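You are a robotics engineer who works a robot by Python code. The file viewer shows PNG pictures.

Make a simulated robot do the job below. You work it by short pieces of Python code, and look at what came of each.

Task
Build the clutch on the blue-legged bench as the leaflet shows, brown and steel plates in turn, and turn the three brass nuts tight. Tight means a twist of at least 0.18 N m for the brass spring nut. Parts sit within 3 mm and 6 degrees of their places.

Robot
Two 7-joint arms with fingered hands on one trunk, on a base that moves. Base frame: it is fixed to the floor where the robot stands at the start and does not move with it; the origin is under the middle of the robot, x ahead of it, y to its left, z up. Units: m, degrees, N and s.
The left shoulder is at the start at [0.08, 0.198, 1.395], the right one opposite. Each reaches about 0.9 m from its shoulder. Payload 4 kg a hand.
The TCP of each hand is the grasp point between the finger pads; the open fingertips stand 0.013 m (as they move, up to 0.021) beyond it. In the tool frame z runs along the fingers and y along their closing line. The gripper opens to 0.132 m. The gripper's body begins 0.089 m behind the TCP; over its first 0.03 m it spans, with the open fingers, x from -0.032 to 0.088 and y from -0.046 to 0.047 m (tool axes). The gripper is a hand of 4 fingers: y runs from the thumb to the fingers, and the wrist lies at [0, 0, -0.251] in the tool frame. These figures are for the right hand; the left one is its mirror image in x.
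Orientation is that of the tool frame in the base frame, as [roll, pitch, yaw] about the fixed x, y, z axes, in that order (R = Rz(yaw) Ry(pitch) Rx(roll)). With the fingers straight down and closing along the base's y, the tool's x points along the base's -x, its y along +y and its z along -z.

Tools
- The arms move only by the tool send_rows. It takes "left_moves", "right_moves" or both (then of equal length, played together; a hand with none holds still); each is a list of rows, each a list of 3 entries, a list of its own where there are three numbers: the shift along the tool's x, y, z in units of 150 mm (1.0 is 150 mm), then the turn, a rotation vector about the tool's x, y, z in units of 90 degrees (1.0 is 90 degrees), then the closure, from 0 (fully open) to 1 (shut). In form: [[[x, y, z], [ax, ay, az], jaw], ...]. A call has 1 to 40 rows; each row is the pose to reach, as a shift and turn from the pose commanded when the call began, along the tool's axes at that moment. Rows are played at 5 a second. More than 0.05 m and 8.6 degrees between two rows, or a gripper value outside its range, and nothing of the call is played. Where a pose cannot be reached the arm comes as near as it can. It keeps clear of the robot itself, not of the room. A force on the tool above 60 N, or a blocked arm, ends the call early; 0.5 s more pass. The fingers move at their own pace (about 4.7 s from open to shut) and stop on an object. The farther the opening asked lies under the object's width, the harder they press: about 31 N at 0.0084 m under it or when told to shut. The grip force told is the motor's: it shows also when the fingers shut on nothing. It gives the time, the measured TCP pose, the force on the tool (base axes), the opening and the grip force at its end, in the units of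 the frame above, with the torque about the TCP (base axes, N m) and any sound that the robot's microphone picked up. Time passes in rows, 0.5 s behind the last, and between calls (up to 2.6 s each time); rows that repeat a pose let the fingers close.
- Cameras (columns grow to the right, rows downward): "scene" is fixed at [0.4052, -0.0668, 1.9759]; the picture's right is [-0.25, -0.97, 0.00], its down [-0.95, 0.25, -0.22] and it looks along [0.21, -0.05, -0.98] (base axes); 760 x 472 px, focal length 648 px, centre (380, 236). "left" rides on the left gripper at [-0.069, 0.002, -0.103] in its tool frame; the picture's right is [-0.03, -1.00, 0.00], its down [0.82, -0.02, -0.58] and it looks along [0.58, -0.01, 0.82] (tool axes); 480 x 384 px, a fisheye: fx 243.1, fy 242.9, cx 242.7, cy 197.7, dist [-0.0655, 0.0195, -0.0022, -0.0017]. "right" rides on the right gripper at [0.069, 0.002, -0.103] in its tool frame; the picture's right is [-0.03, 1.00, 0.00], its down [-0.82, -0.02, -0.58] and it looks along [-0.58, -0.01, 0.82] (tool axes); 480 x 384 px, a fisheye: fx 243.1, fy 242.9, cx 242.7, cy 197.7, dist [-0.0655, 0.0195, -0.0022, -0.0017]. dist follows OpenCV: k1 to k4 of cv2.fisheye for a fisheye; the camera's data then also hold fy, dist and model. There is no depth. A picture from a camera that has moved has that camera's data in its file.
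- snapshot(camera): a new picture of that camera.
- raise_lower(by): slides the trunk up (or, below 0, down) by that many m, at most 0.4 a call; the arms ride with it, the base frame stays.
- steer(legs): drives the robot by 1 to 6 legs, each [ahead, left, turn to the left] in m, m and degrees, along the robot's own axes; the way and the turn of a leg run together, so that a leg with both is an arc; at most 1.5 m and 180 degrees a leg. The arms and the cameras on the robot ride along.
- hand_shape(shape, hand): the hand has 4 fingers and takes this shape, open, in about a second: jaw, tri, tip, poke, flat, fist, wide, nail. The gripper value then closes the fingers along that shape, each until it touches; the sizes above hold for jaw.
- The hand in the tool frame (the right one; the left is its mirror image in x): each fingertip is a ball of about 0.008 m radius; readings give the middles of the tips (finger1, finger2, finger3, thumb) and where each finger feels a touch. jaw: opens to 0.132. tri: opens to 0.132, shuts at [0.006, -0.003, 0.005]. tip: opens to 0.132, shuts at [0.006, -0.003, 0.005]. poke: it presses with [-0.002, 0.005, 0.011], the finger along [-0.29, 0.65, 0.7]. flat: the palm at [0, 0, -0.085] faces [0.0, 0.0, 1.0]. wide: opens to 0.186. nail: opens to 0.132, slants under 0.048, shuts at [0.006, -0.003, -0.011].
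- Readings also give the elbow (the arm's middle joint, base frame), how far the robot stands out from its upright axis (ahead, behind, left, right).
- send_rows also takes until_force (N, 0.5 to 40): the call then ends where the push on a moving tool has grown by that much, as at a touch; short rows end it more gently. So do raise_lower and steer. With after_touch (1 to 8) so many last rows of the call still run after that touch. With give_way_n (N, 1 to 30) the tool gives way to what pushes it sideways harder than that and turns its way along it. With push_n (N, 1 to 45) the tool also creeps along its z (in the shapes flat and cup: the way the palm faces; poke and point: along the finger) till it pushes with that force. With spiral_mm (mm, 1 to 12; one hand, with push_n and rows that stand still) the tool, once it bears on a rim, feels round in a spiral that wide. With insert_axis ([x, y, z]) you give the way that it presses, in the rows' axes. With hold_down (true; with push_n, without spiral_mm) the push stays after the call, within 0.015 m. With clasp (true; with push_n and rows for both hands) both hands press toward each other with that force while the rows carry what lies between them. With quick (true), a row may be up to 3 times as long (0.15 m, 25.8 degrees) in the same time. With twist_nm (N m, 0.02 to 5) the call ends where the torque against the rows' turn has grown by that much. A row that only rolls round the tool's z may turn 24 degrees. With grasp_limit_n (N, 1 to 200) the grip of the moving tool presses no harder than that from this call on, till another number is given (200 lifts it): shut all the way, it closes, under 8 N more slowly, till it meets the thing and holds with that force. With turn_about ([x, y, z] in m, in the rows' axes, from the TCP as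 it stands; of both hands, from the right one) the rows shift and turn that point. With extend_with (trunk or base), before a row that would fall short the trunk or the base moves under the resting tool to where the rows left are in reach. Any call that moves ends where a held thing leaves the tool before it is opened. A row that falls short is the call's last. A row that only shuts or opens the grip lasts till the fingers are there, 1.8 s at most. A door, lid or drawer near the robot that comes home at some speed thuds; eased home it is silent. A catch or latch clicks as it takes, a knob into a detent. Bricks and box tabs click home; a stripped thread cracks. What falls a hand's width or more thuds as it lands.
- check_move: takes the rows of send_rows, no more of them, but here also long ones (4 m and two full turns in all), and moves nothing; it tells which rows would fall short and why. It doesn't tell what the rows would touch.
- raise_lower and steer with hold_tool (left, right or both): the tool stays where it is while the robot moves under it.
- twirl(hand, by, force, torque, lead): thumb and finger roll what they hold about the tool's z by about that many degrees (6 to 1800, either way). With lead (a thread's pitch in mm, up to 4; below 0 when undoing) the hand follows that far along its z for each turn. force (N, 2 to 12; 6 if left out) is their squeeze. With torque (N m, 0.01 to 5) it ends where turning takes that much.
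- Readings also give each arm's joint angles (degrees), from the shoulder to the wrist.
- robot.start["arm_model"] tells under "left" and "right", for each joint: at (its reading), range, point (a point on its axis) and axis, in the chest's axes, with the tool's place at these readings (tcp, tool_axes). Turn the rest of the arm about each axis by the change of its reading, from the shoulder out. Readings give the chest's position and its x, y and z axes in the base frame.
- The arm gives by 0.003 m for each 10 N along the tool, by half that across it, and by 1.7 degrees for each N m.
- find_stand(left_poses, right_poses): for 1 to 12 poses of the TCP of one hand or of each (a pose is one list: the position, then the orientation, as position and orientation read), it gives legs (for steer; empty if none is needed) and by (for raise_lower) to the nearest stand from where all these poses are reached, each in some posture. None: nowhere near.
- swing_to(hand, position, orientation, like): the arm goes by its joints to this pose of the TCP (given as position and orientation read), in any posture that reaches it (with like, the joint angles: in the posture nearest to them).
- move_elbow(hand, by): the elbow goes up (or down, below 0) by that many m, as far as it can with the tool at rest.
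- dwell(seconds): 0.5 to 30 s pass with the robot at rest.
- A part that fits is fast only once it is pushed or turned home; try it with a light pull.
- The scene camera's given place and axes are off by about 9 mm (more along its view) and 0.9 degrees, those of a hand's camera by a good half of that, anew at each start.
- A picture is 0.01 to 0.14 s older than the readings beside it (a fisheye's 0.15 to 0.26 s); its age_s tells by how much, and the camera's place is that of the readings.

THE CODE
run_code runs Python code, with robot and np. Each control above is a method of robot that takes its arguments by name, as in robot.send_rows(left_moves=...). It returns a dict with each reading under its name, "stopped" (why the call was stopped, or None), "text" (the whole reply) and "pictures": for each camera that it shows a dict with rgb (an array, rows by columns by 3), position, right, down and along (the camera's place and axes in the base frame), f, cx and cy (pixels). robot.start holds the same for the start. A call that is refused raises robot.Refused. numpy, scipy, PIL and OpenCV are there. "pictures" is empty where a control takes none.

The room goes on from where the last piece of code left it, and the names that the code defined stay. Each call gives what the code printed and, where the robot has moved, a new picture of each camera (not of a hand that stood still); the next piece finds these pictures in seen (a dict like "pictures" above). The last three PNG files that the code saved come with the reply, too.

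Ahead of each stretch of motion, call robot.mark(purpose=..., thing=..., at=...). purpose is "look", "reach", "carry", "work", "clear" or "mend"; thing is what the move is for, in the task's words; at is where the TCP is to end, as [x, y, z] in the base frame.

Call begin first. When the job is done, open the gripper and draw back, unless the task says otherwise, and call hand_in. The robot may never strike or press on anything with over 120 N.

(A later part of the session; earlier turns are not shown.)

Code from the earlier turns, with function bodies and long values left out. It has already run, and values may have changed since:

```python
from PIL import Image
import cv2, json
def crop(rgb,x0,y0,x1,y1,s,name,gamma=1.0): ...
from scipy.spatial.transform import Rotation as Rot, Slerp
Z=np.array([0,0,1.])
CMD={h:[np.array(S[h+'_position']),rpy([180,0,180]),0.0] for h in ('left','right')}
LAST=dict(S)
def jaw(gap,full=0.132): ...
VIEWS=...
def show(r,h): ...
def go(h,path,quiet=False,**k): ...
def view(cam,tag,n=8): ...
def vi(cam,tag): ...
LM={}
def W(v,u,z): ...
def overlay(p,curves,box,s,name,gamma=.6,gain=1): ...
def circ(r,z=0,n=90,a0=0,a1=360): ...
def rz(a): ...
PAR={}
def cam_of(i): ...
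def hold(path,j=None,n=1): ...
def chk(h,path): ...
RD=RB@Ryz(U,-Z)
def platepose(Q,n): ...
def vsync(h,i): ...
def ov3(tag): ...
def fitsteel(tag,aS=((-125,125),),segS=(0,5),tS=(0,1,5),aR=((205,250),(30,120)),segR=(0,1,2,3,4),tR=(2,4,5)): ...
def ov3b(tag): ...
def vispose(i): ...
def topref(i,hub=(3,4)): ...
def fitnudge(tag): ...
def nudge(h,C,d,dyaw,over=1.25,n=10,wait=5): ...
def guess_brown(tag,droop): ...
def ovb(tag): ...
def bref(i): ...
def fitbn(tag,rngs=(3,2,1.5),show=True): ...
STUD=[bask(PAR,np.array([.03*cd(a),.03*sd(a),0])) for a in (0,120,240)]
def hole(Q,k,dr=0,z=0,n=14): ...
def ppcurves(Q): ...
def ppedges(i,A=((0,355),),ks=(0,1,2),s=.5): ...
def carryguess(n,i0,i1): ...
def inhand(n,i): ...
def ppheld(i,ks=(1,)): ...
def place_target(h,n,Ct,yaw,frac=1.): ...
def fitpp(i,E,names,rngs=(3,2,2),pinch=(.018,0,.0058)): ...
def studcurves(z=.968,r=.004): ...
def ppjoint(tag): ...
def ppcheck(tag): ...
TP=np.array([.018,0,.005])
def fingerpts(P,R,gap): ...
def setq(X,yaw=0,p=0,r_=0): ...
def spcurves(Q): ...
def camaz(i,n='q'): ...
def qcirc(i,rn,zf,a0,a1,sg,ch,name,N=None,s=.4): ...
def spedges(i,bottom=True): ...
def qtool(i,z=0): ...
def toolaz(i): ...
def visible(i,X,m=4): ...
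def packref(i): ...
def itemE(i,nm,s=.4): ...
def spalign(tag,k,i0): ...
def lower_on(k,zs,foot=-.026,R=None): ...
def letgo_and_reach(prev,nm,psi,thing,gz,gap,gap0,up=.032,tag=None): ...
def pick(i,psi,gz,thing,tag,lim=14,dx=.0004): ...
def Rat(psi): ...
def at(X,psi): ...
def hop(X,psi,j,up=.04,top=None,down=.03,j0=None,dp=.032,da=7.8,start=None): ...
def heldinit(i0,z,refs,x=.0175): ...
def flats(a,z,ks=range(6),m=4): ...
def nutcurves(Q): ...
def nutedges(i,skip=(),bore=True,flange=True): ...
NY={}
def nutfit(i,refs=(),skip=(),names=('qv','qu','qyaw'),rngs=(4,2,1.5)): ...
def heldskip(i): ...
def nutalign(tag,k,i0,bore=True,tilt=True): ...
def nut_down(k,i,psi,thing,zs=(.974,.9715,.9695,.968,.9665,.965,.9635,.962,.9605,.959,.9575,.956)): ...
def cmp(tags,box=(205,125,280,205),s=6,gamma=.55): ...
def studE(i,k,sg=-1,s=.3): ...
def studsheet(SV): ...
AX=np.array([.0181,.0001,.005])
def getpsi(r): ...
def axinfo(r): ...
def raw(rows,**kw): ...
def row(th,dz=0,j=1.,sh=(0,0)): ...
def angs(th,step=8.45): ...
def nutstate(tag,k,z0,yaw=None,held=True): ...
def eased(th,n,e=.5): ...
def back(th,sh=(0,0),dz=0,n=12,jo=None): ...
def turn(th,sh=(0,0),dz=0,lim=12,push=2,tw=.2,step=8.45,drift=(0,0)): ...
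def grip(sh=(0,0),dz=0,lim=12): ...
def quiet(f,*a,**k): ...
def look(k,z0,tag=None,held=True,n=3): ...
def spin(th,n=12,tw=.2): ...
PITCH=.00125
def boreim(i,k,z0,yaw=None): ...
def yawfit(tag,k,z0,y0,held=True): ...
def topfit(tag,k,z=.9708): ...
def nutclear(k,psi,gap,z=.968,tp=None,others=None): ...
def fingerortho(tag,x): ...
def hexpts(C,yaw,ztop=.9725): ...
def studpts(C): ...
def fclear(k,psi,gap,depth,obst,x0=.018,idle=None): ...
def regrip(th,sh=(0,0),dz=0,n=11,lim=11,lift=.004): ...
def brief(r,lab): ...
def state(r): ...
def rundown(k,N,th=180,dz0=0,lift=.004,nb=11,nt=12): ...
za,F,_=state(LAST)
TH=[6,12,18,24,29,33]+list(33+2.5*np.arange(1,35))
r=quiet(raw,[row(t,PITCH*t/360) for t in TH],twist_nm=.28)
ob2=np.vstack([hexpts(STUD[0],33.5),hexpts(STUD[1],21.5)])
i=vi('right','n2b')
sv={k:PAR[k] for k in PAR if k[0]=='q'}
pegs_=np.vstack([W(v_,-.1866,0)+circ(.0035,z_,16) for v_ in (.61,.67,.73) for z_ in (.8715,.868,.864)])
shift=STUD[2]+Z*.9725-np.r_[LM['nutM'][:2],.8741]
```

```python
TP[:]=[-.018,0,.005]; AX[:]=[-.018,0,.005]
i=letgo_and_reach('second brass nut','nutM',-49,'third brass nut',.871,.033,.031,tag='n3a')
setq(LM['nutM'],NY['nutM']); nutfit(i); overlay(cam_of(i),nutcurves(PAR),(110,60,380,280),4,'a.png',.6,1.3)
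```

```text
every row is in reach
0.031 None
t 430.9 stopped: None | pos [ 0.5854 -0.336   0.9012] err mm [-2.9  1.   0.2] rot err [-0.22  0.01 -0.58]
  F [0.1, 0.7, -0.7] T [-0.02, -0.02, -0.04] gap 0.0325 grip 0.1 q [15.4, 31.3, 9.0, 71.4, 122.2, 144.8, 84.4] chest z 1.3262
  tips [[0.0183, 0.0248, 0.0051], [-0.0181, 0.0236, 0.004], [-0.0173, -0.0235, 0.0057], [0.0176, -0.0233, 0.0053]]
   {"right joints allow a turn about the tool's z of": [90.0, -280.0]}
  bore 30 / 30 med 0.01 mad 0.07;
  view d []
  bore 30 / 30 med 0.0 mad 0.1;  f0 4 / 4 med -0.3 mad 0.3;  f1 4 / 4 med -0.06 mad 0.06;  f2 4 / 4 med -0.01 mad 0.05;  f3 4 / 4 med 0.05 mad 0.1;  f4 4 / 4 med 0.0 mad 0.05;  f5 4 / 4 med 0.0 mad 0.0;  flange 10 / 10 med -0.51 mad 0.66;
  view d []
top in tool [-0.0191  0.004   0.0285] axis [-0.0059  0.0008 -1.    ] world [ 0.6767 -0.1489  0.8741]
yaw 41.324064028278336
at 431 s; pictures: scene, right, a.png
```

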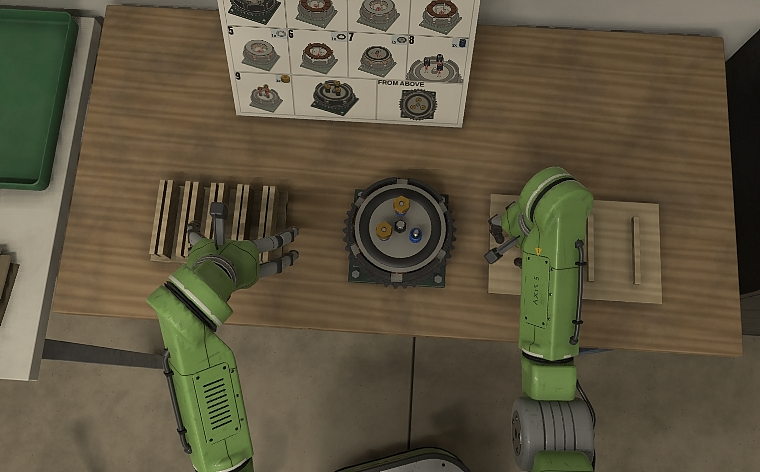

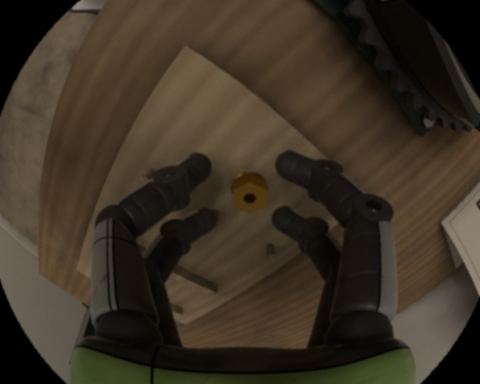

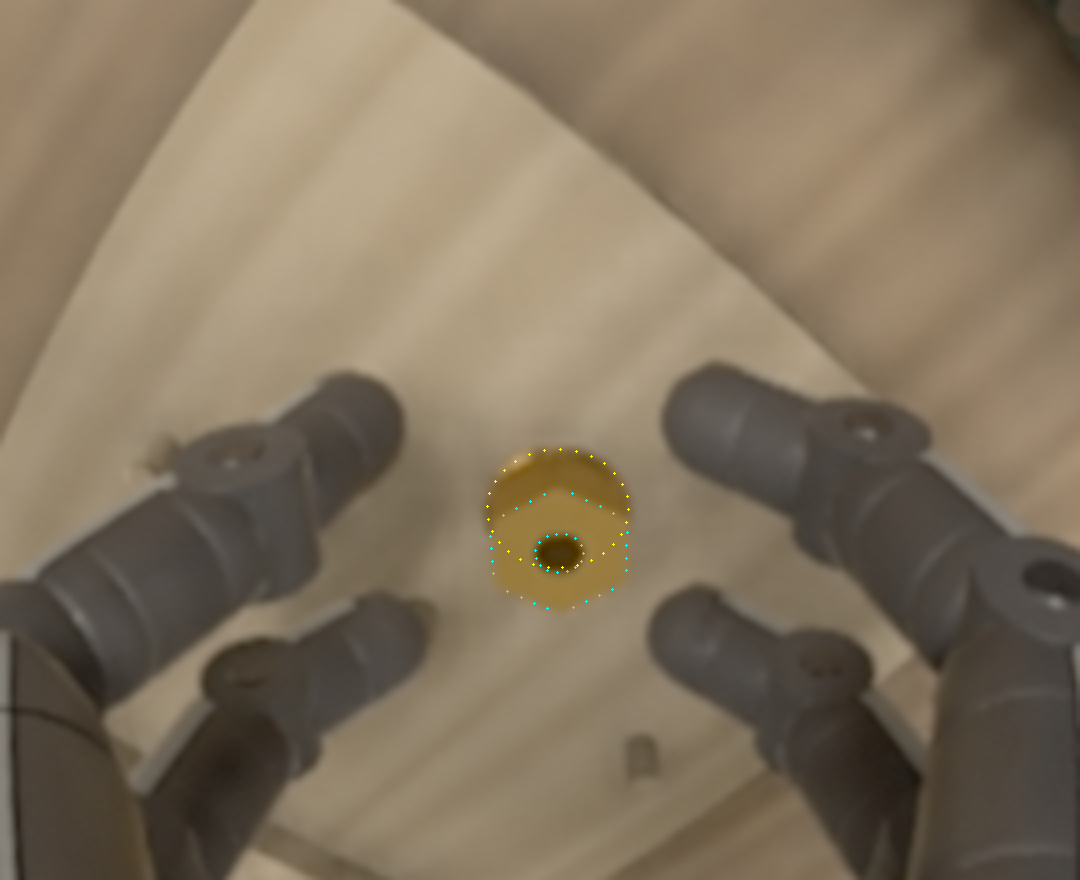

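```python
i0=pick(i,PAR['qyaw']-90,.871,'third brass nut','n3b',lim=14,dx=0)
heldinit(i0,PAR['znut'],[],x=-.0185); nutfit(i0,skip=heldskip(i0)); overlay(cam_of(i0),nutcurves(PAR),(160,130,330,270),6,'a.png',.6,1.3)
```

```text
t 434.0 stopped: None | pos [ 0.5896 -0.3366  0.8756] err mm [-0.2 -1.4 -0.4] rot err [0.41 0.07 0.2 ]
  F [-0.2, -0.2, 0.6] T [0.01, -0.01, -0.05] gap 0.0074 grip 2.2 q [15.5, 33.3, 4.6, 69.0, 129.3, 136.1, 90.0] chest z 1.3262
  tips [[0.0183, 0.0066, 0.0042], [-0.0176, 0.0173, 0.0055], [-0.0181, -0.0185, 0.0059], [0.0183, -0.0062, 0.0042]]
   {'left_mean force': [-0.04, 0.17, -0.01], 'right_mean force': [0.08, -0.18, -0.18], 'right_touch': [None, [-0.0181, 0.011, 0.0052], [-0.0183, -0.0123, 0.0054], None], "right joints allow a turn about the tool's z of": [80.0, -270.0]}
  bore 30 / 30 med -0.01 mad 0.08;
  view d []
  bore 30 / 30 med 0.0 mad 0.08;  f1 4 / 4 med -0.49 mad 0.49;  f2 4 / 4 med -0.26 mad 0.26;  f4 4 / 4 med -0.46 mad 0.46;  f5 4 / 4 med -0.2 mad 0.2;  flange 7 / 10 med -0.61 mad 0.61;
  view d []
top in tool [-0.0176 -0.      0.0012] axis [ 0.0074  0.0023 -1.    ] world [ 0.6772 -0.1501  0.8741]
yaw 42.011280635036115
at 435 s; pictures: scene, right, a.png
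```

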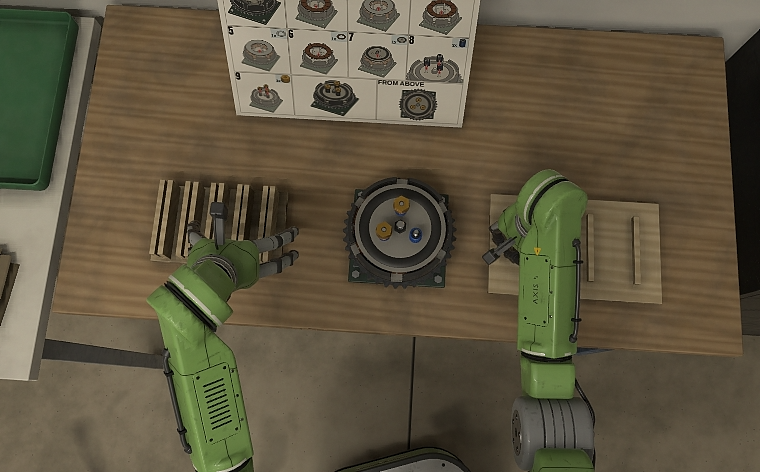

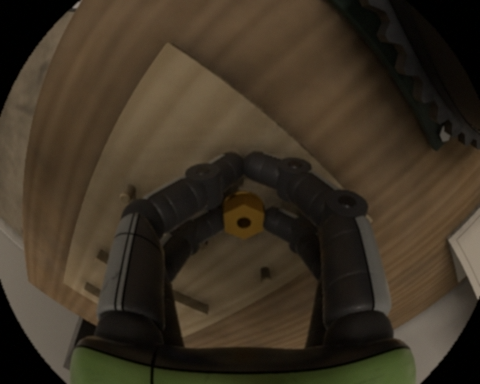

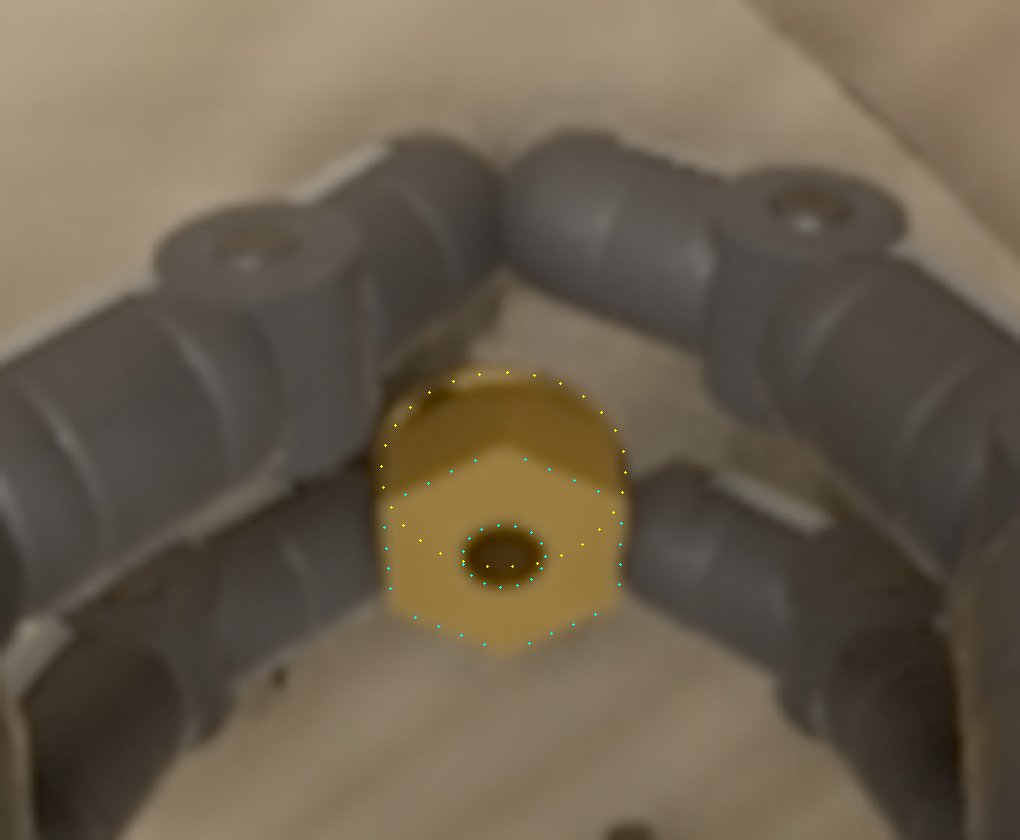

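```python
r=robot.snapshot(camera='right'); print(r['text'])
```

```text
taken
at 435 s; pictures: none, as the robot has not moved
```

```python
r=go('right',hold([CMD['right']],1.,1),grasp_limit_n=15); print(r['text'].split('right_finger_gap')[1])
```

```text
t 435.1 stopped: None | pos [ 0.5896 -0.3365  0.8757] err mm [-0.2 -1.3 -0.3] rot err [0.41 0.07 0.2 ]
  F [0.6, -0.4, -0.6] T [0.0, 0.02, 0.0] gap 0.0065 grip 3.7 q [15.5, 33.3, 4.6, 69.0, 129.3, 136.1, 90.0] chest z 1.3262
  tips [[0.018, 0.0074, 0.0048], [-0.0175, 0.0177, 0.0049], [-0.0181, -0.0185, 0.0059], [0.0183, -0.0063, 0.0046]]
   {'left_mean force': [-0.19, -0.02, -0.2], 'right_mean force': [-0.07, 0.15, -0.27], 'right_touch': [None, [-0.0178, 0.011, 0.0052], [-0.0179, -0.0129, 0.005], None], "right joints allow a turn about the tool's z of": [80.0, -270.0]}
: 0.0065
right_gripper_force: 3.7
right_shape: tip
right_fingertips: [[0.018, 0.0074, 0.0048], [-0.0175, 0.0177, 0.0049], [-0.0181, -0.0185, 0.0059], [0.0183, -0.0063, 0.0046]]
right_touch: [-, [-0.0178, 0.011, 0.0052], [-0.0179, -0.0129, 0.005], -]
right_joint angles: [15.5, 33.3, 4.6, 69.0, 129.3, 136.1, 90.0]
right_elbow: [0.2956, -0.2553, 1.0725]
right joints allow a turn about the tool's z of: [80.0, -270.0]
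trunk travel left (down, up): [-0.735, 0.105]
robot x, y, heading: [0.0002, 0.0029, -0.1]
stands out: [0.725, 0.275, 0.275, 0.394]
chest position: [0.0047, -0.0013, 1.3262]
chest axes: [[1.0, 0.0, -0.0031], [0.0, 1.0, 0.0007], [0.0031, -0.0007, 1.0]]
at 436 s; pictures: scene
```

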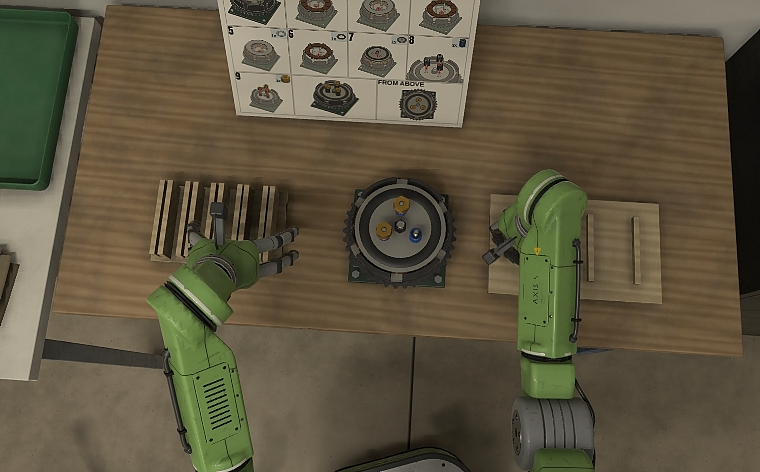

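```python
TP1=np.array([.018,0,.005]); TP2=np.array([-.018,0,.005])
def zrows(L):
    # L: (TCP position, unwrapped psi, jaw)
    P0,R0,_=CMD['right']; M=R0@RD.T; p0=np.degrees(np.arctan2(M[1,0],M[0,0])); p0+=360*round((PSI[0]-p0)/360); out=[]
    for P,ps,j in L:
        rv=Rot.from_matrix(R0.T@Rat(ps)).as_rotvec(); a=np.linalg.norm(rv); want=np.radians(p0-ps)
        if abs(want)>3 and rv[2]*want<0: rv=rv/a*(a-2*np.pi)
        out.append([(R0.T@(P-P0)/.15).tolist(),(rv/(np.pi/2)).tolist(),float(j)])
    return out
PSI=[-49]
L=[(STUD[2]+Z*1.0-Rat(p)@TP1,p,1.) for p in (0,60,120)]+[(STUD[2]+Z*.971-Rat(p)@TP1,p,1.) for p in (160,200,220,230,240,245,250,255,260,265,270,275,280,285)]
c=robot.check_move(right_moves=zrows(L)); print(c['text'])
print([(j['range']) for j in robot.start['arm_model']['right']['joints']] if 'joints' in robot.start['arm_model']['right'] else robot.start['arm_model']['right'])
```

```text
right hand would fall short: row 9, 10, 11, 12, 13, 14, 15, 16, 17 (row 9: joint 4, 7 at its end (1 is at the shoulder); short by 0.002 m and 4.0 degrees; another posture of the arm reaches the last pose; with extend_with the robot looks for a place from which the rows are in reach)
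right fingertips at the last pose, as now bent (base frame): [[0.641, -0.169, 0.971], [0.65, -0.206, 0.971], [0.614, -0.204, 0.971], [0.628, -0.169, 0.971]]
{'at': [22.35, -41.77, 67.5, 90.89, 110.87, 158.44, -1.49], 'range': [[-107.0, 107.0], [-66.0, 124.0], [-26.0, 95.0], [2.0, 147.0], [-164.0, 164.0], [-164.0, 164.0], [-172.0, 172.0]], 'point': [[0.0776, -0.1967, 0.1004], [0.0778, -0.1967, 0.0004], [-0.0255, -0.1543, -0.1251], [0.0722, -0.1944, -0.2605], [0.1678, -0.2337, -0.2488], [0.3392, -0.3042, -0.1556], [0.3394, -0.3043, -0.2256]], 'axis': [[0.0016, -0.0006, -1.0], [-0.3803, -0.9249, -0.0001], [-0.3803, -0.9249, -0.0001], [-0.3803, -0.9249, -0.0001], [0.8261, -0.3398, 0.4495], [0.8669, -0.023, -0.4979], [0.0026, -0.0006, -1.0]], 'slides': [False, False, False, False, False, False, False], 'tcp': [0.3399, -0.3044, -0.4069], 'tool_axes': [[-1.0, 0.0001, -0.0026], [0.0001, 1.0, -0.0006], [0.0026, -0.0006, -1.0]]}
at 438 s; pictures: scene
```

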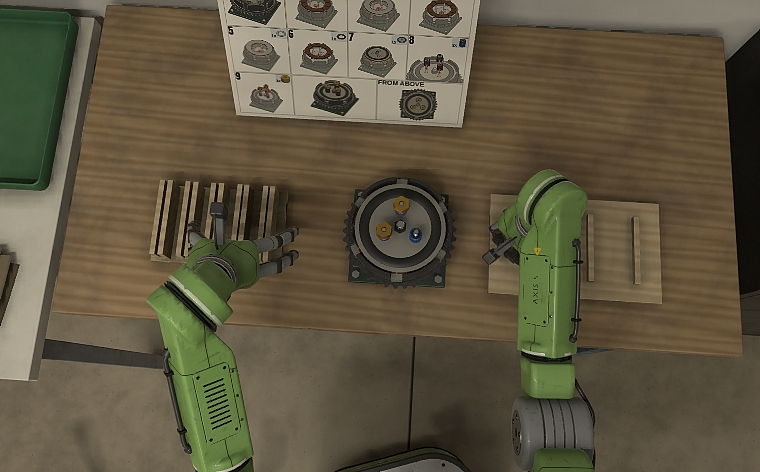

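```python
view('right','n3c')
a=[VIEWS[vi('right',t)]['p']['rgb'][140:260,180:310].astype(np.float32) for t in ('n3b','n3c')]
im=np.hstack(a+[np.clip(128+4*(a[1]-a[0]),0,255)]); im=255*(np.clip(im,0,255)/255)**.7
Image.fromarray(np.clip(cv2.resize(im,None,fx=4,fy=4,interpolation=cv2.INTER_CUBIC),0,255).astype(np.uint8)).save('a.png')
c=robot.check_move(right_moves=[row(0,-.008)]); print({k:v for k,v in c.items() if k!='pictures'})
```

```text
{'stopped': None, 'text': 'every row is in reach\nright fingertips at the last pose, as now bent (base frame): [[0.589, -0.317, 0.878], [0.614, -0.346, 0.878], [0.581, -0.36, 0.878], [0.577, -0.322, 0.878]]', 'every row is in reach': '', 'right fingertips at the last pose, as now bent (base frame)': [[0.589, -0.317, 0.878], [0.614, -0.346, 0.878], [0.581, -0.36, 0.878], [0.577, -0.322, 0.878]]}
at 446 s; pictures: scene, a.png
```

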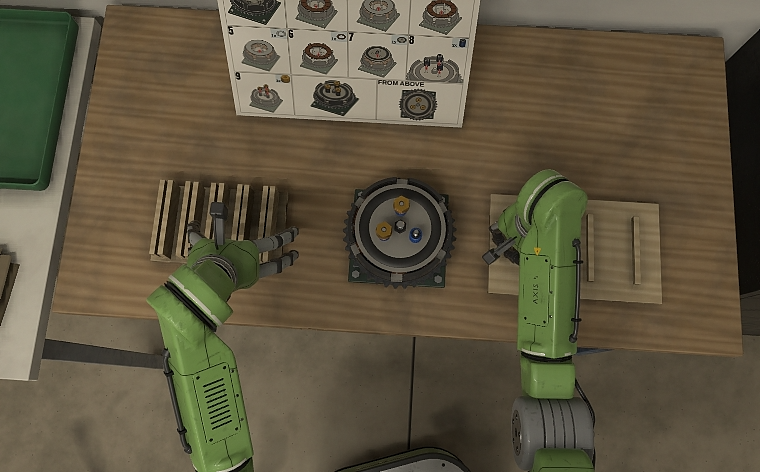

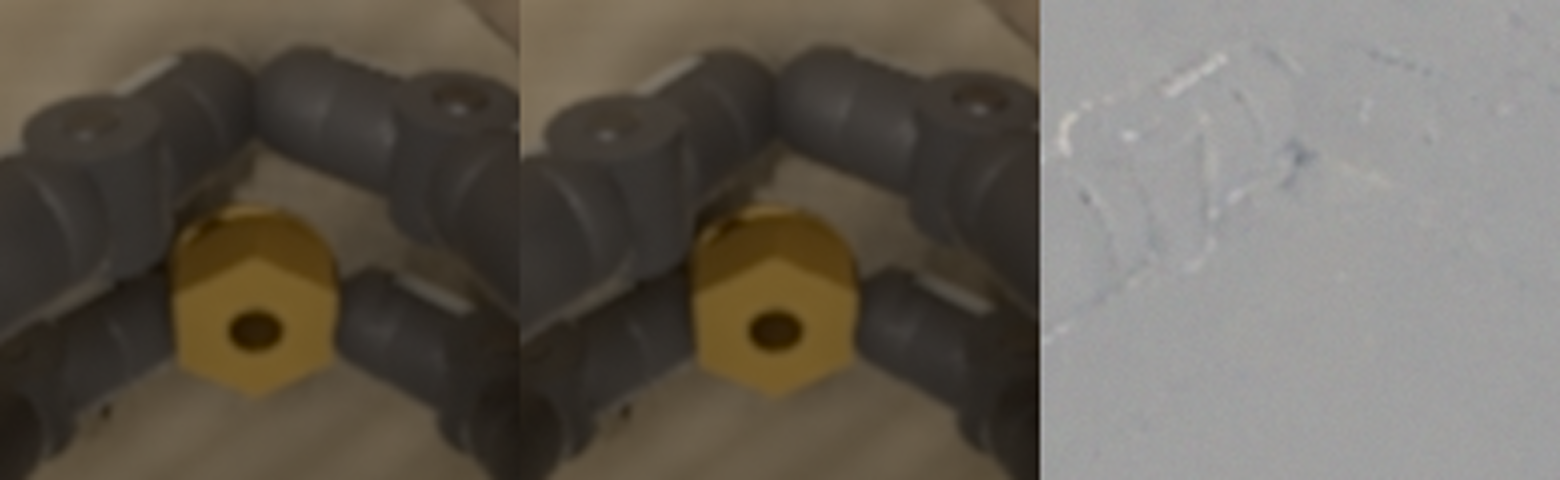

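```python
P,R,_=CMD['right']; P=P.copy()+Z*.0004
robot.mark(purpose='mend',thing='third brass nut',at=[float(x) for x in P])
r=go('right',[(CMD['right'][0],R,jaw(.033)),(P+Z*.006,R,jaw(.038)),(P+Z*.016,R,jaw(.043)),(P+Z*.022,R,jaw(.048))],quiet=True)
r=robot.hand_shape(shape='jaw',hand='right'); print(r['time_s'],r['right_finger_gap'],r['right_fingertips']); CMD['right'][2]=0.
robot.mark(purpose='reach',thing='third brass nut',at=[float(x) for x in P])
r=go('right',[(P+Z*.022,R,jaw(.083)),(P+Z*.022,R,jaw(.034))],quiet=True); print(r['time_s'],r['right_finger_gap'])
view('right','n3d',3); i=vi('right','n3d'); setq(W(.6772,-.1501,.8741),42); nutfit(i); overlay(cam_of(i),nutcurves(PAR),(110,60,380,280),4,'a.png',.6,1.3)
```

```text
450.0 0.1235 [[0.0181, 0.0726, 0.006], [-0.0185, 0.0735, 0.0062], [-0.0187, -0.0732, 0.0058], [0.0177, -0.0728, 0.0064]]
452.8 0.0336
  bore 30 / 30 med 0.01 mad 0.1;
  view d []
  bore 30 / 30 med 0.05 mad 0.09;  f0 4 / 4 med -0.14 mad 0.14;  f1 4 / 4 med 0.09 mad 0.1;  f2 4 / 4 med -0.22 mad 0.22;  f3 4 / 4 med -0.01 mad 0.06;  f4 4 / 4 med 0.1 mad 0.2;  f5 4 / 4 med 0.21 mad 0.21;  flange 10 / 10 med -0.56 mad 0.56;
  view d []
top in tool [-0.0172 -0.001   0.0224] axis [ 0.0072  0.0008 -1.    ] world [ 0.6772 -0.1499  0.8741]
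yaw 42.32776233527192
at 453 s; pictures: scene, right, a.png
```

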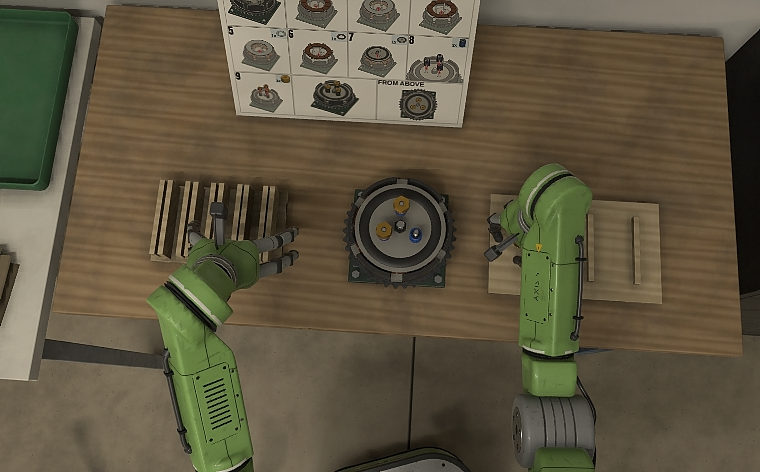

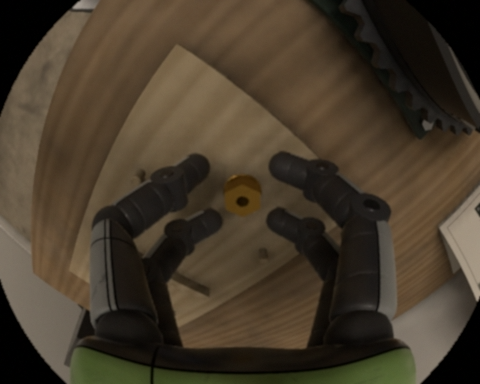

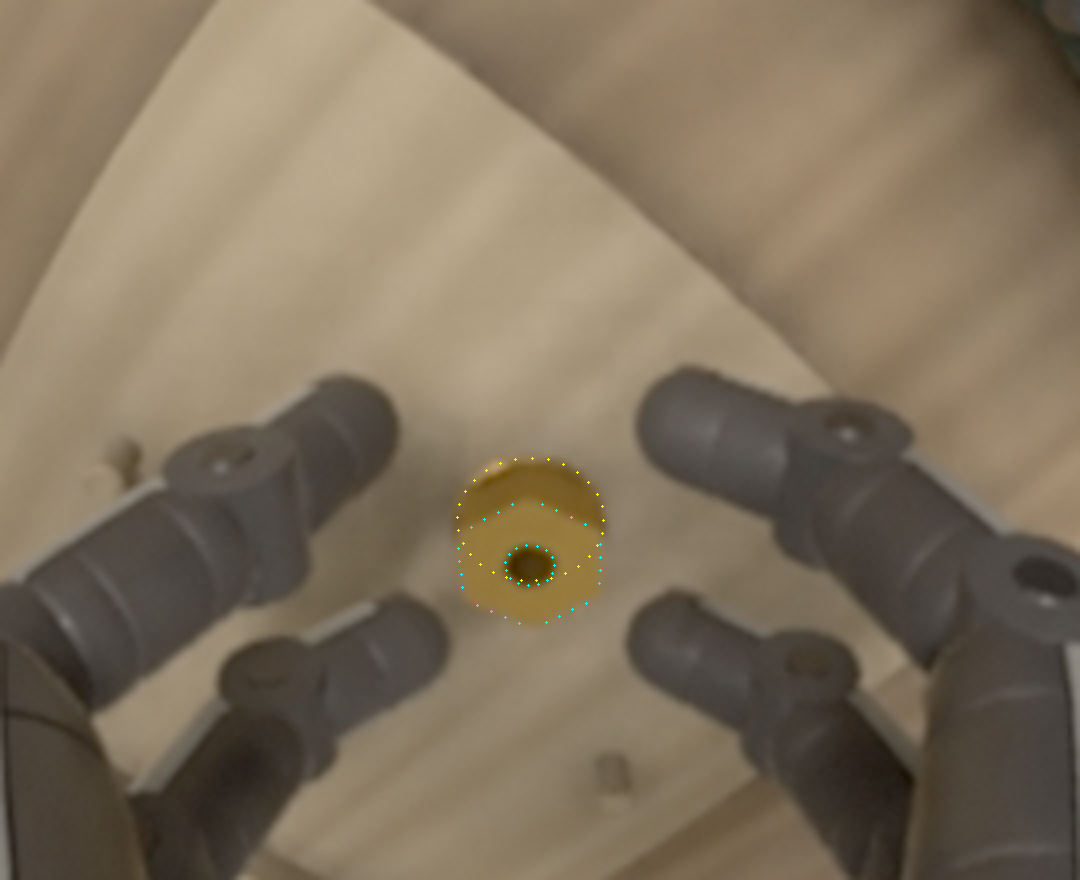

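```python
vsync('right',i); G=np.r_[platepose(PAR,'q')[0][:2],.871]; P,R=at(G,PAR['qyaw']-90); PSI[0]=PAR['qyaw']-90
r=go('right',[(P+Z*.019,R,jaw(.038)),(P+Z*.015,R,jaw(.038))],quiet=True); tp=np.array(r['right_fingertips']); print(tp[:,1]); assert tp[1,1]>.0225 and tp[2,1]<-.0225
r=go('right',[(P+Z*.008,R,jaw(.038)),(P+Z*.002,R,jaw(.038)),(P,R,jaw(.038)),(P,R,1.),(P,R,1.)],grasp_limit_n=20)
view('right','n3e',3); i0=vi('right','n3e')
heldinit(i0,PAR['znut'],[],x=-.0185); nutfit(i0,skip=heldskip(i0)); overlay(cam_of(i0),nutcurves(PAR),(160,130,330,270),6,'a.png',.6,1.3)
```

```text
[ 0.0261  0.0267 -0.0269 -0.0265]
t 456.7 stopped: None | pos [ 0.5885 -0.3362  0.8759] err mm [-1.2  0.3 -0.1] rot err [-0.01 -0.22 -0.21]
  F [-0.1, -0.4, 0.5] T [0.03, 0.01, 0.0] gap 0.0049 grip 3.0 q [15.3, 32.3, 5.4, 70.0, 128.6, 136.7, 88.9] chest z 1.3262
  tips [[0.0183, 0.0062, 0.005], [-0.0181, 0.0176, 0.0047], [-0.0181, -0.0178, 0.0045], [0.0181, -0.0064, 0.005]]
   {'left_mean force': [-0.3, 0.16, 0.2], 'right_mean force': [-0.08, 0.07, -0.53], 'right_touch': [None, [-0.0176, 0.011, 0.0051], [-0.0186, -0.0119, 0.0051], None], "right joints allow a turn about the tool's z of": [80.0, -270.0]}
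  bore 30 / 30 med 0.02 mad 0.06;
  view d []
  bore 30 / 30 med -0.0 mad 0.09;  f1 4 / 4 med 0.05 mad 0.05;  f2 4 / 4 med -0.02 mad 0.08;  f4 4 / 4 med 0.2 mad 0.2;  f5 4 / 4 med 0.06 mad 0.06;  flange 8 / 10 med -0.75 mad 0.75;
  view d []
top in tool [-0.0192  0.0001  0.0026] axis [ 0.0011  0.003  -1.    ] world [ 0.678  -0.1497  0.8741]
yaw 42.18558935197759
at 457 s; pictures: scene, right, a.png
```

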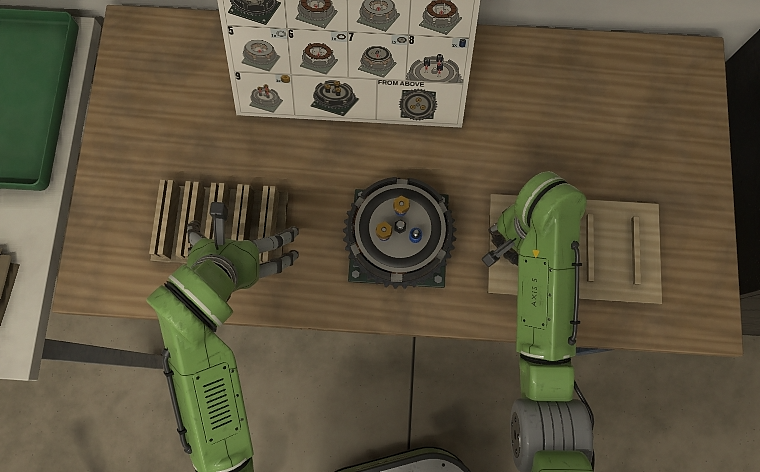

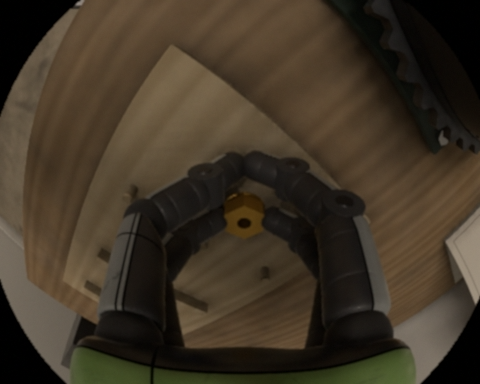

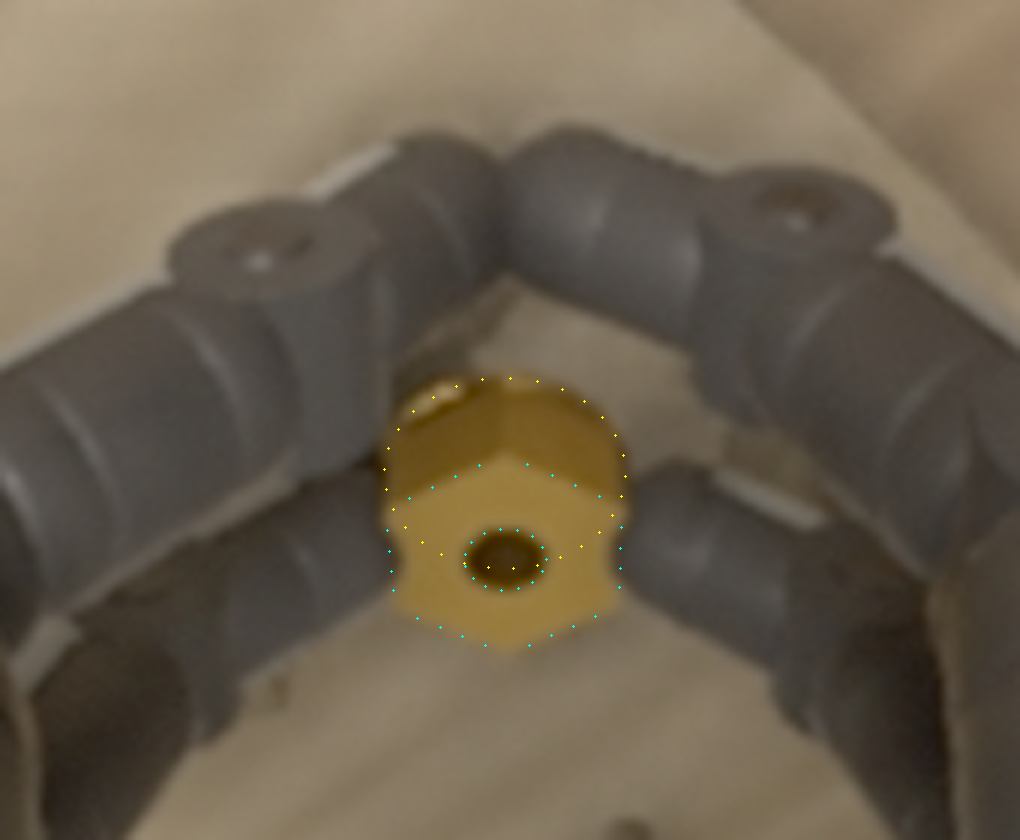

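```python
r=go('right',hold([CMD['right']],jaw(.0125),2))
```

```text
t 458.0 stopped: None | pos [ 0.5884 -0.3361  0.8778] err mm [-1.3  0.4  1.8] rot err [-0.01 -0.22 -0.21]
  F [-0.2, 0.2, 1.2] T [0.0, -0.03, 0.0] gap 0.014 grip 0.1 q [15.3, 32.3, 5.4, 70.0, 128.5, 136.8, 88.9] chest z 1.3262
  tips [[0.0182, 0.0147, 0.0045], [-0.0181, 0.0182, 0.0058], [-0.0186, -0.0176, 0.0063], [0.0177, -0.0137, 0.0054]]
   {'left_mean force': [0.17, -0.07, -0.17], 'right_mean force': [0.01, -0.21, 0.33], 'right_touch': [None, [-0.0179, 0.0113, 0.0055], [-0.0181, -0.011, 0.0059], None], "right joints allow a turn about the tool's z of": [80.0, -270.0]}
at 458 s; pictures: scene, right
```

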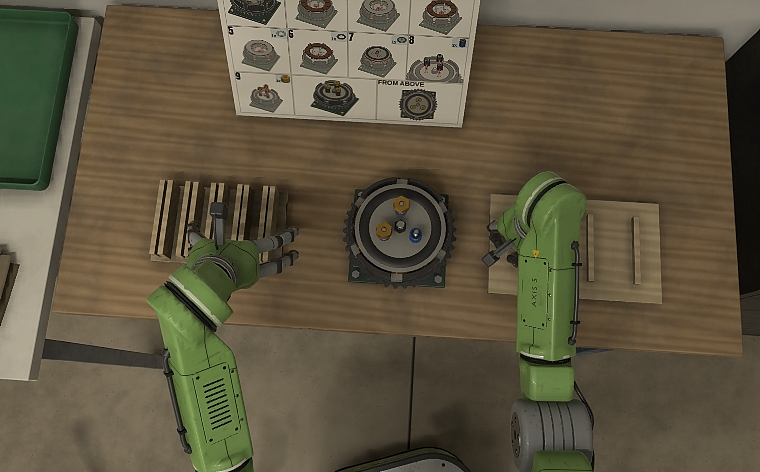

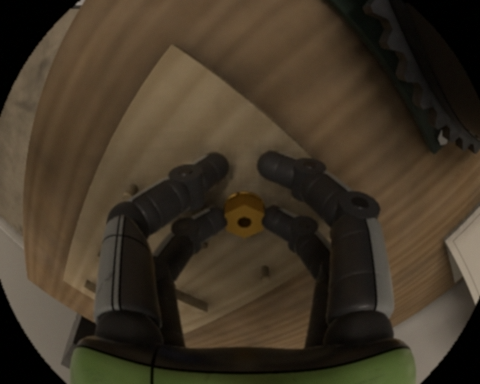

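```python
TP[:]=TP1; AX[:]=[.0181,.0001,.005]
for psi in (152,155,158,161,164,170,180,190): print(psi,[float(fclear(2,psi,g,d,ob2,.018,idle=il)) for g,d,il in((.020,.004,.013),(.032,.0035,None),(.034,.0035,None),(.034,0,None))])
P,R,_=CMD['right']; j=jaw(.035)
robot.mark(purpose='mend',thing='third brass nut',at=[float(x) for x in P])
rows=[row(0,0,j),row(0,-.007,j),row(0,-.017,j),row(0,-.022,j)]+[row(-t,-.022,j) for t in eased(180,12)]
r=robot.send_rows(right_moves=rows); LAST.update({k:v for k,v in r.items() if k!='pictures'}); CMD['right']=[P+Z*.022,rz(180)@R,j]; show(r,'right')
view('right','n3f',6); i=vi('right','n3f'); setq(W(.677,-.150,.8741),42); nutfit(i); overlay(cam_of(i),nutcurves(PAR),(110,20,380,240),4,'a.png',.6,1.3)
```

```text
152 [5.0, -0.5, -1.1, 0.9]
155 [6.9, 1.5, 0.9, 3.0]
158 [8.8, 3.7, 3.1, 5.0]
161 [10.6, 5.8, 5.2, 6.3]
164 [10.1, 5.2, 4.4, 5.6]
170 [9.6, 4.3, 3.4, 4.8]
180 [9.7, 4.5, 3.6, 5.0]
190 [10.6, 5.5, 4.7, 6.0]
t 462.0 stopped: None | pos [ 0.5872 -0.3351  0.8981] err mm [-2.5  1.4  0.1] rot err [-0.04  0.09  0.19]
  F [0.8, 0.2, 0.3] T [-0.01, 0.0, 0.0] gap 0.0362 grip 0.0 q [15.2, 22.3, 31.5, 52.7, 129.4, 135.2, -90.3] chest z 1.3262
  tips [[0.019, 0.0256, 0.0053], [-0.0176, 0.0263, 0.005], [-0.018, -0.0245, 0.0043], [0.0178, -0.0262, 0.0048]]
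   {"right joints allow a turn about the tool's z of": [270.0, -90.0]}
  bore 30 / 30 med 0.15 mad 0.15;
  view d []
  bore 30 / 30 med 0.18 mad 0.18;  f0 4 / 4 med -0.17 mad 0.17;  f1 4 / 4 med -0.27 mad 0.27;  f2 4 / 4 med -0.39 mad 0.39;  f3 3 / 4 med -0.4 mad 0.4;  f4 4 / 4 med -0.36 mad 0.36;  f5 4 / 4 med -0.34 mad 0.34;  flange 8 / 10 med -0.7 mad 0.75;
  view d []
top in tool [ 0.0177 -0.0007  0.0252] axis [ 0.0034  0.0009 -1.    ] world [ 0.6756 -0.1487  0.8741]
yaw 44.48557521670985
at 462 s; pictures: scene, right, a.png
```

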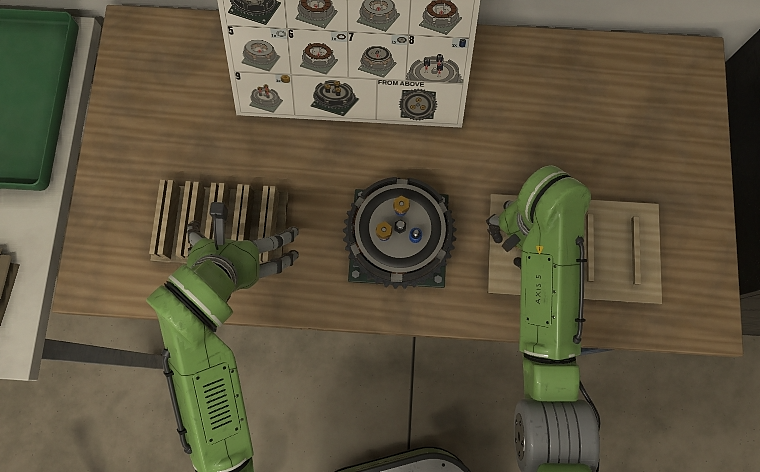

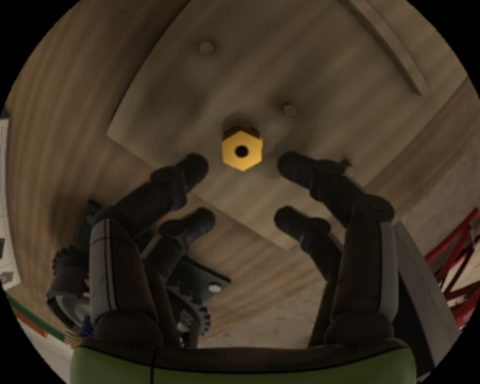

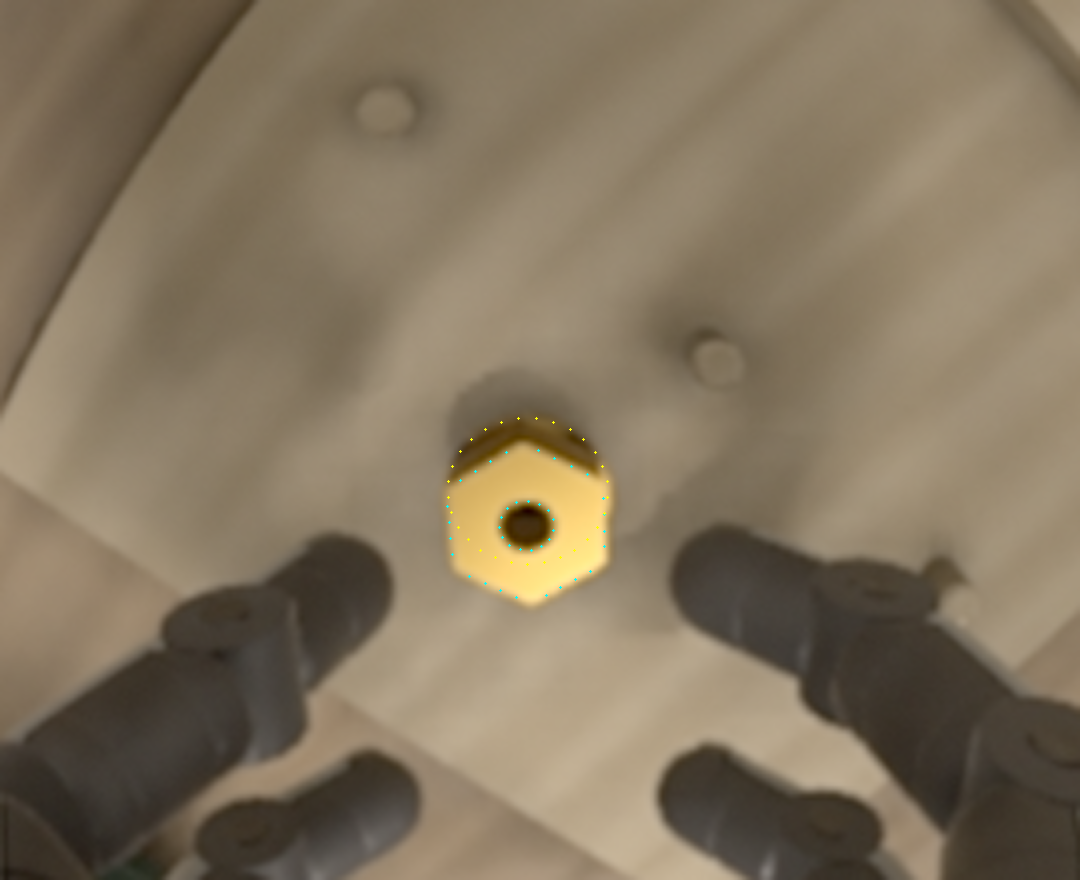

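```python
i0=pick(i,PAR['qyaw']+90,.8712,'third brass nut','n3g',lim=14,dx=0)
heldinit(i0,PAR['znut'],[]); nutfit(i0,skip=heldskip(i0)); overlay(cam_of(i0),nutcurves(PAR),(110,20,380,240),4,'a.png',.6,1.3)
```

```text
t 465.2 stopped: None | pos [ 0.5884 -0.3349  0.8756] err mm [ 0.5  0.3 -0.6] rot err [-0.18 -0.09 -0.17]
  F [0.7, -0.4, 0.2] T [0.02, -0.01, -0.03] gap 0.014 grip 14.1 q [15.1, 22.8, 28.1, 52.8, 132.9, 129.9, -88.6] chest z 1.3262
  tips [[0.0182, 0.0151, 0.0055], [-0.0179, 0.0048, 0.0043], [-0.018, -0.0054, 0.0039], [0.0181, -0.0189, 0.0045]]
   {'left_mean force': [0.01, 0.12, 0.09], 'right_mean force': [0.02, 0.01, -0.01], 'right_touch': [[0.0189, 0.0104, 0.0059], None, None, [0.0179, -0.0134, 0.005]], "right joints allow a turn about the tool's z of": [260.0, -90.0]}
  bore 30 / 30 med 0.16 mad 0.16;
  view d []
  bore 30 / 30 med 0.19 mad 0.19;  f1 4 / 4 med -0.48 mad 0.48;  f2 4 / 4 med -0.78 mad 0.78;  f4 4 / 4 med -0.33 mad 0.33;  f5 4 / 4 med -0.25 mad 0.25;  flange 7 / 10 med -1.1 mad 1.1;
  view d []
top in tool [ 0.0186 -0.0012  0.0012] axis [ 0.0042 -0.003  -1.    ] world [ 0.6768 -0.1462  0.8741]
yaw 42.87314699226711
at 465 s; pictures: scene, right, a.png
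```

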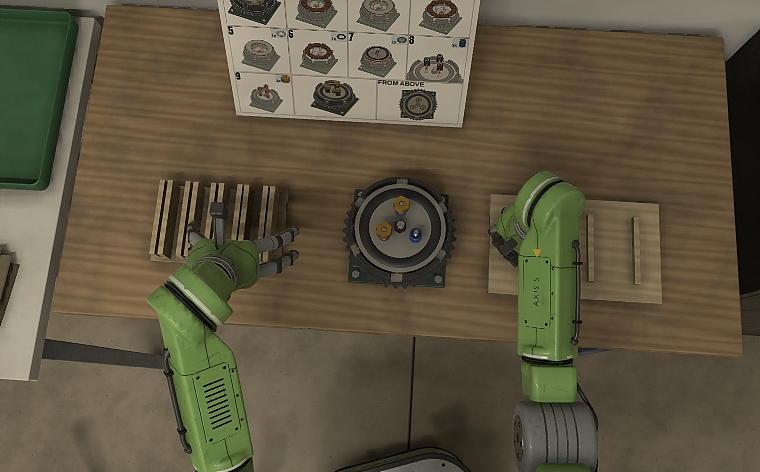

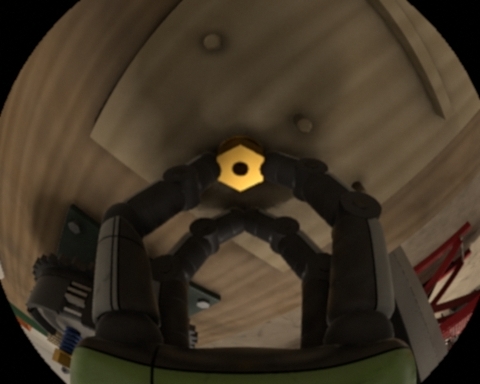

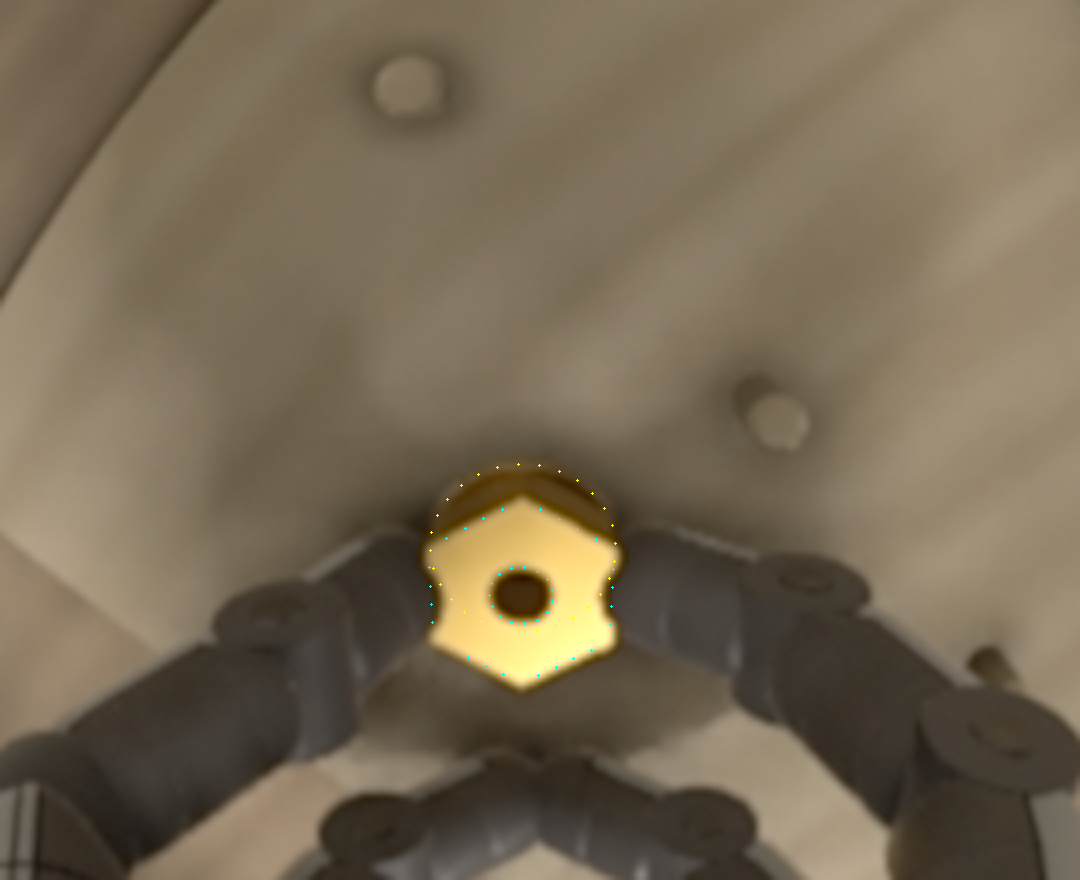

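```python
vsync('right',i0); pr=hop(STUD[2]+Z*.988,236,1.,up=.025,down=.012,top=1.035,dp=.028); c=chk('right',pr+[(*at(STUD[2]+Z*.972,237),1.)]); assert c['text'].startswith('every')
robot.mark(purpose='carry',thing='third brass nut',at=[float(x) for x in at(STUD[2]+Z*.974,236)[0]])
r=go('right',pr); view('right','n3h'); view('left','n3h')
i=nutalign('n3h',2,i0,bore=False)
crop(VIEWS[vi('left','n3h')]['p']['rgb'],390,80,480,210,8,'c.png',.7)
Image.fromarray(np.hstack([topfit('n3h',k) for k in (0,1,2)])).save('b.png')
```

```text
every row is in reach
t 469.3 stopped: None | pos [ 0.6191 -0.1797  0.9938] err mm [-0.3 -1.2  0.8] rot err [0.25 0.33 0.02]
  F [-0.3, -0.8, 0.4] T [0.02, 0.04, 0.01] gap 0.014 grip 14.5 q [-1.7, 23.1, 70.4, 8.9, 134.3, 128.3, -172.2] chest z 1.3274
  tips [[0.0182, 0.0151, 0.0055], [-0.0179, 0.0048, 0.0043], [-0.018, -0.0054, 0.0039], [0.0181, -0.0189, 0.0045]]
   {'right_touch': [[0.018, 0.0101, 0.0051], None, None, [0.0182, -0.0133, 0.0055]], "right joints allow a turn about the tool's z of": [360.0, 0.0]}
  Pa 51 / 55 med -0.09 mad 0.1;  Pb 22 / 22 med 0.12 mad 0.15;  Pb 22 / 22 med -0.09 mad 0.09;  wo 6 / 9 med -1.3 mad 1.3;  wo 9 / 9 med 0.61 mad 0.61;
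  view d [array([-1.8,  0.7,  0.4, -0.5,  1.4,  1.1])]
  f1 4 / 4 med -0.17 mad 0.17;  f2 4 / 4 med 0.04 mad 0.11;  f4 4 / 4 med -0.19 mad 0.19;  f5 1 / 4 med 0.19 mad 0.19;
  view d []
top in tool [ 0.0187 -0.0016  0.0012] axis [ 0.0126  0.0073 -0.9999] world [0.6519 0.0372 0.9944]
tilt -0.82 0.9 yaw 145.2
foot-stud [ -2.64  -0.56 980.94] top-stud [ -2.36  -0.5  994.43]
at 469 s; pictures: scene, right, a.png, c.png, b.png
```

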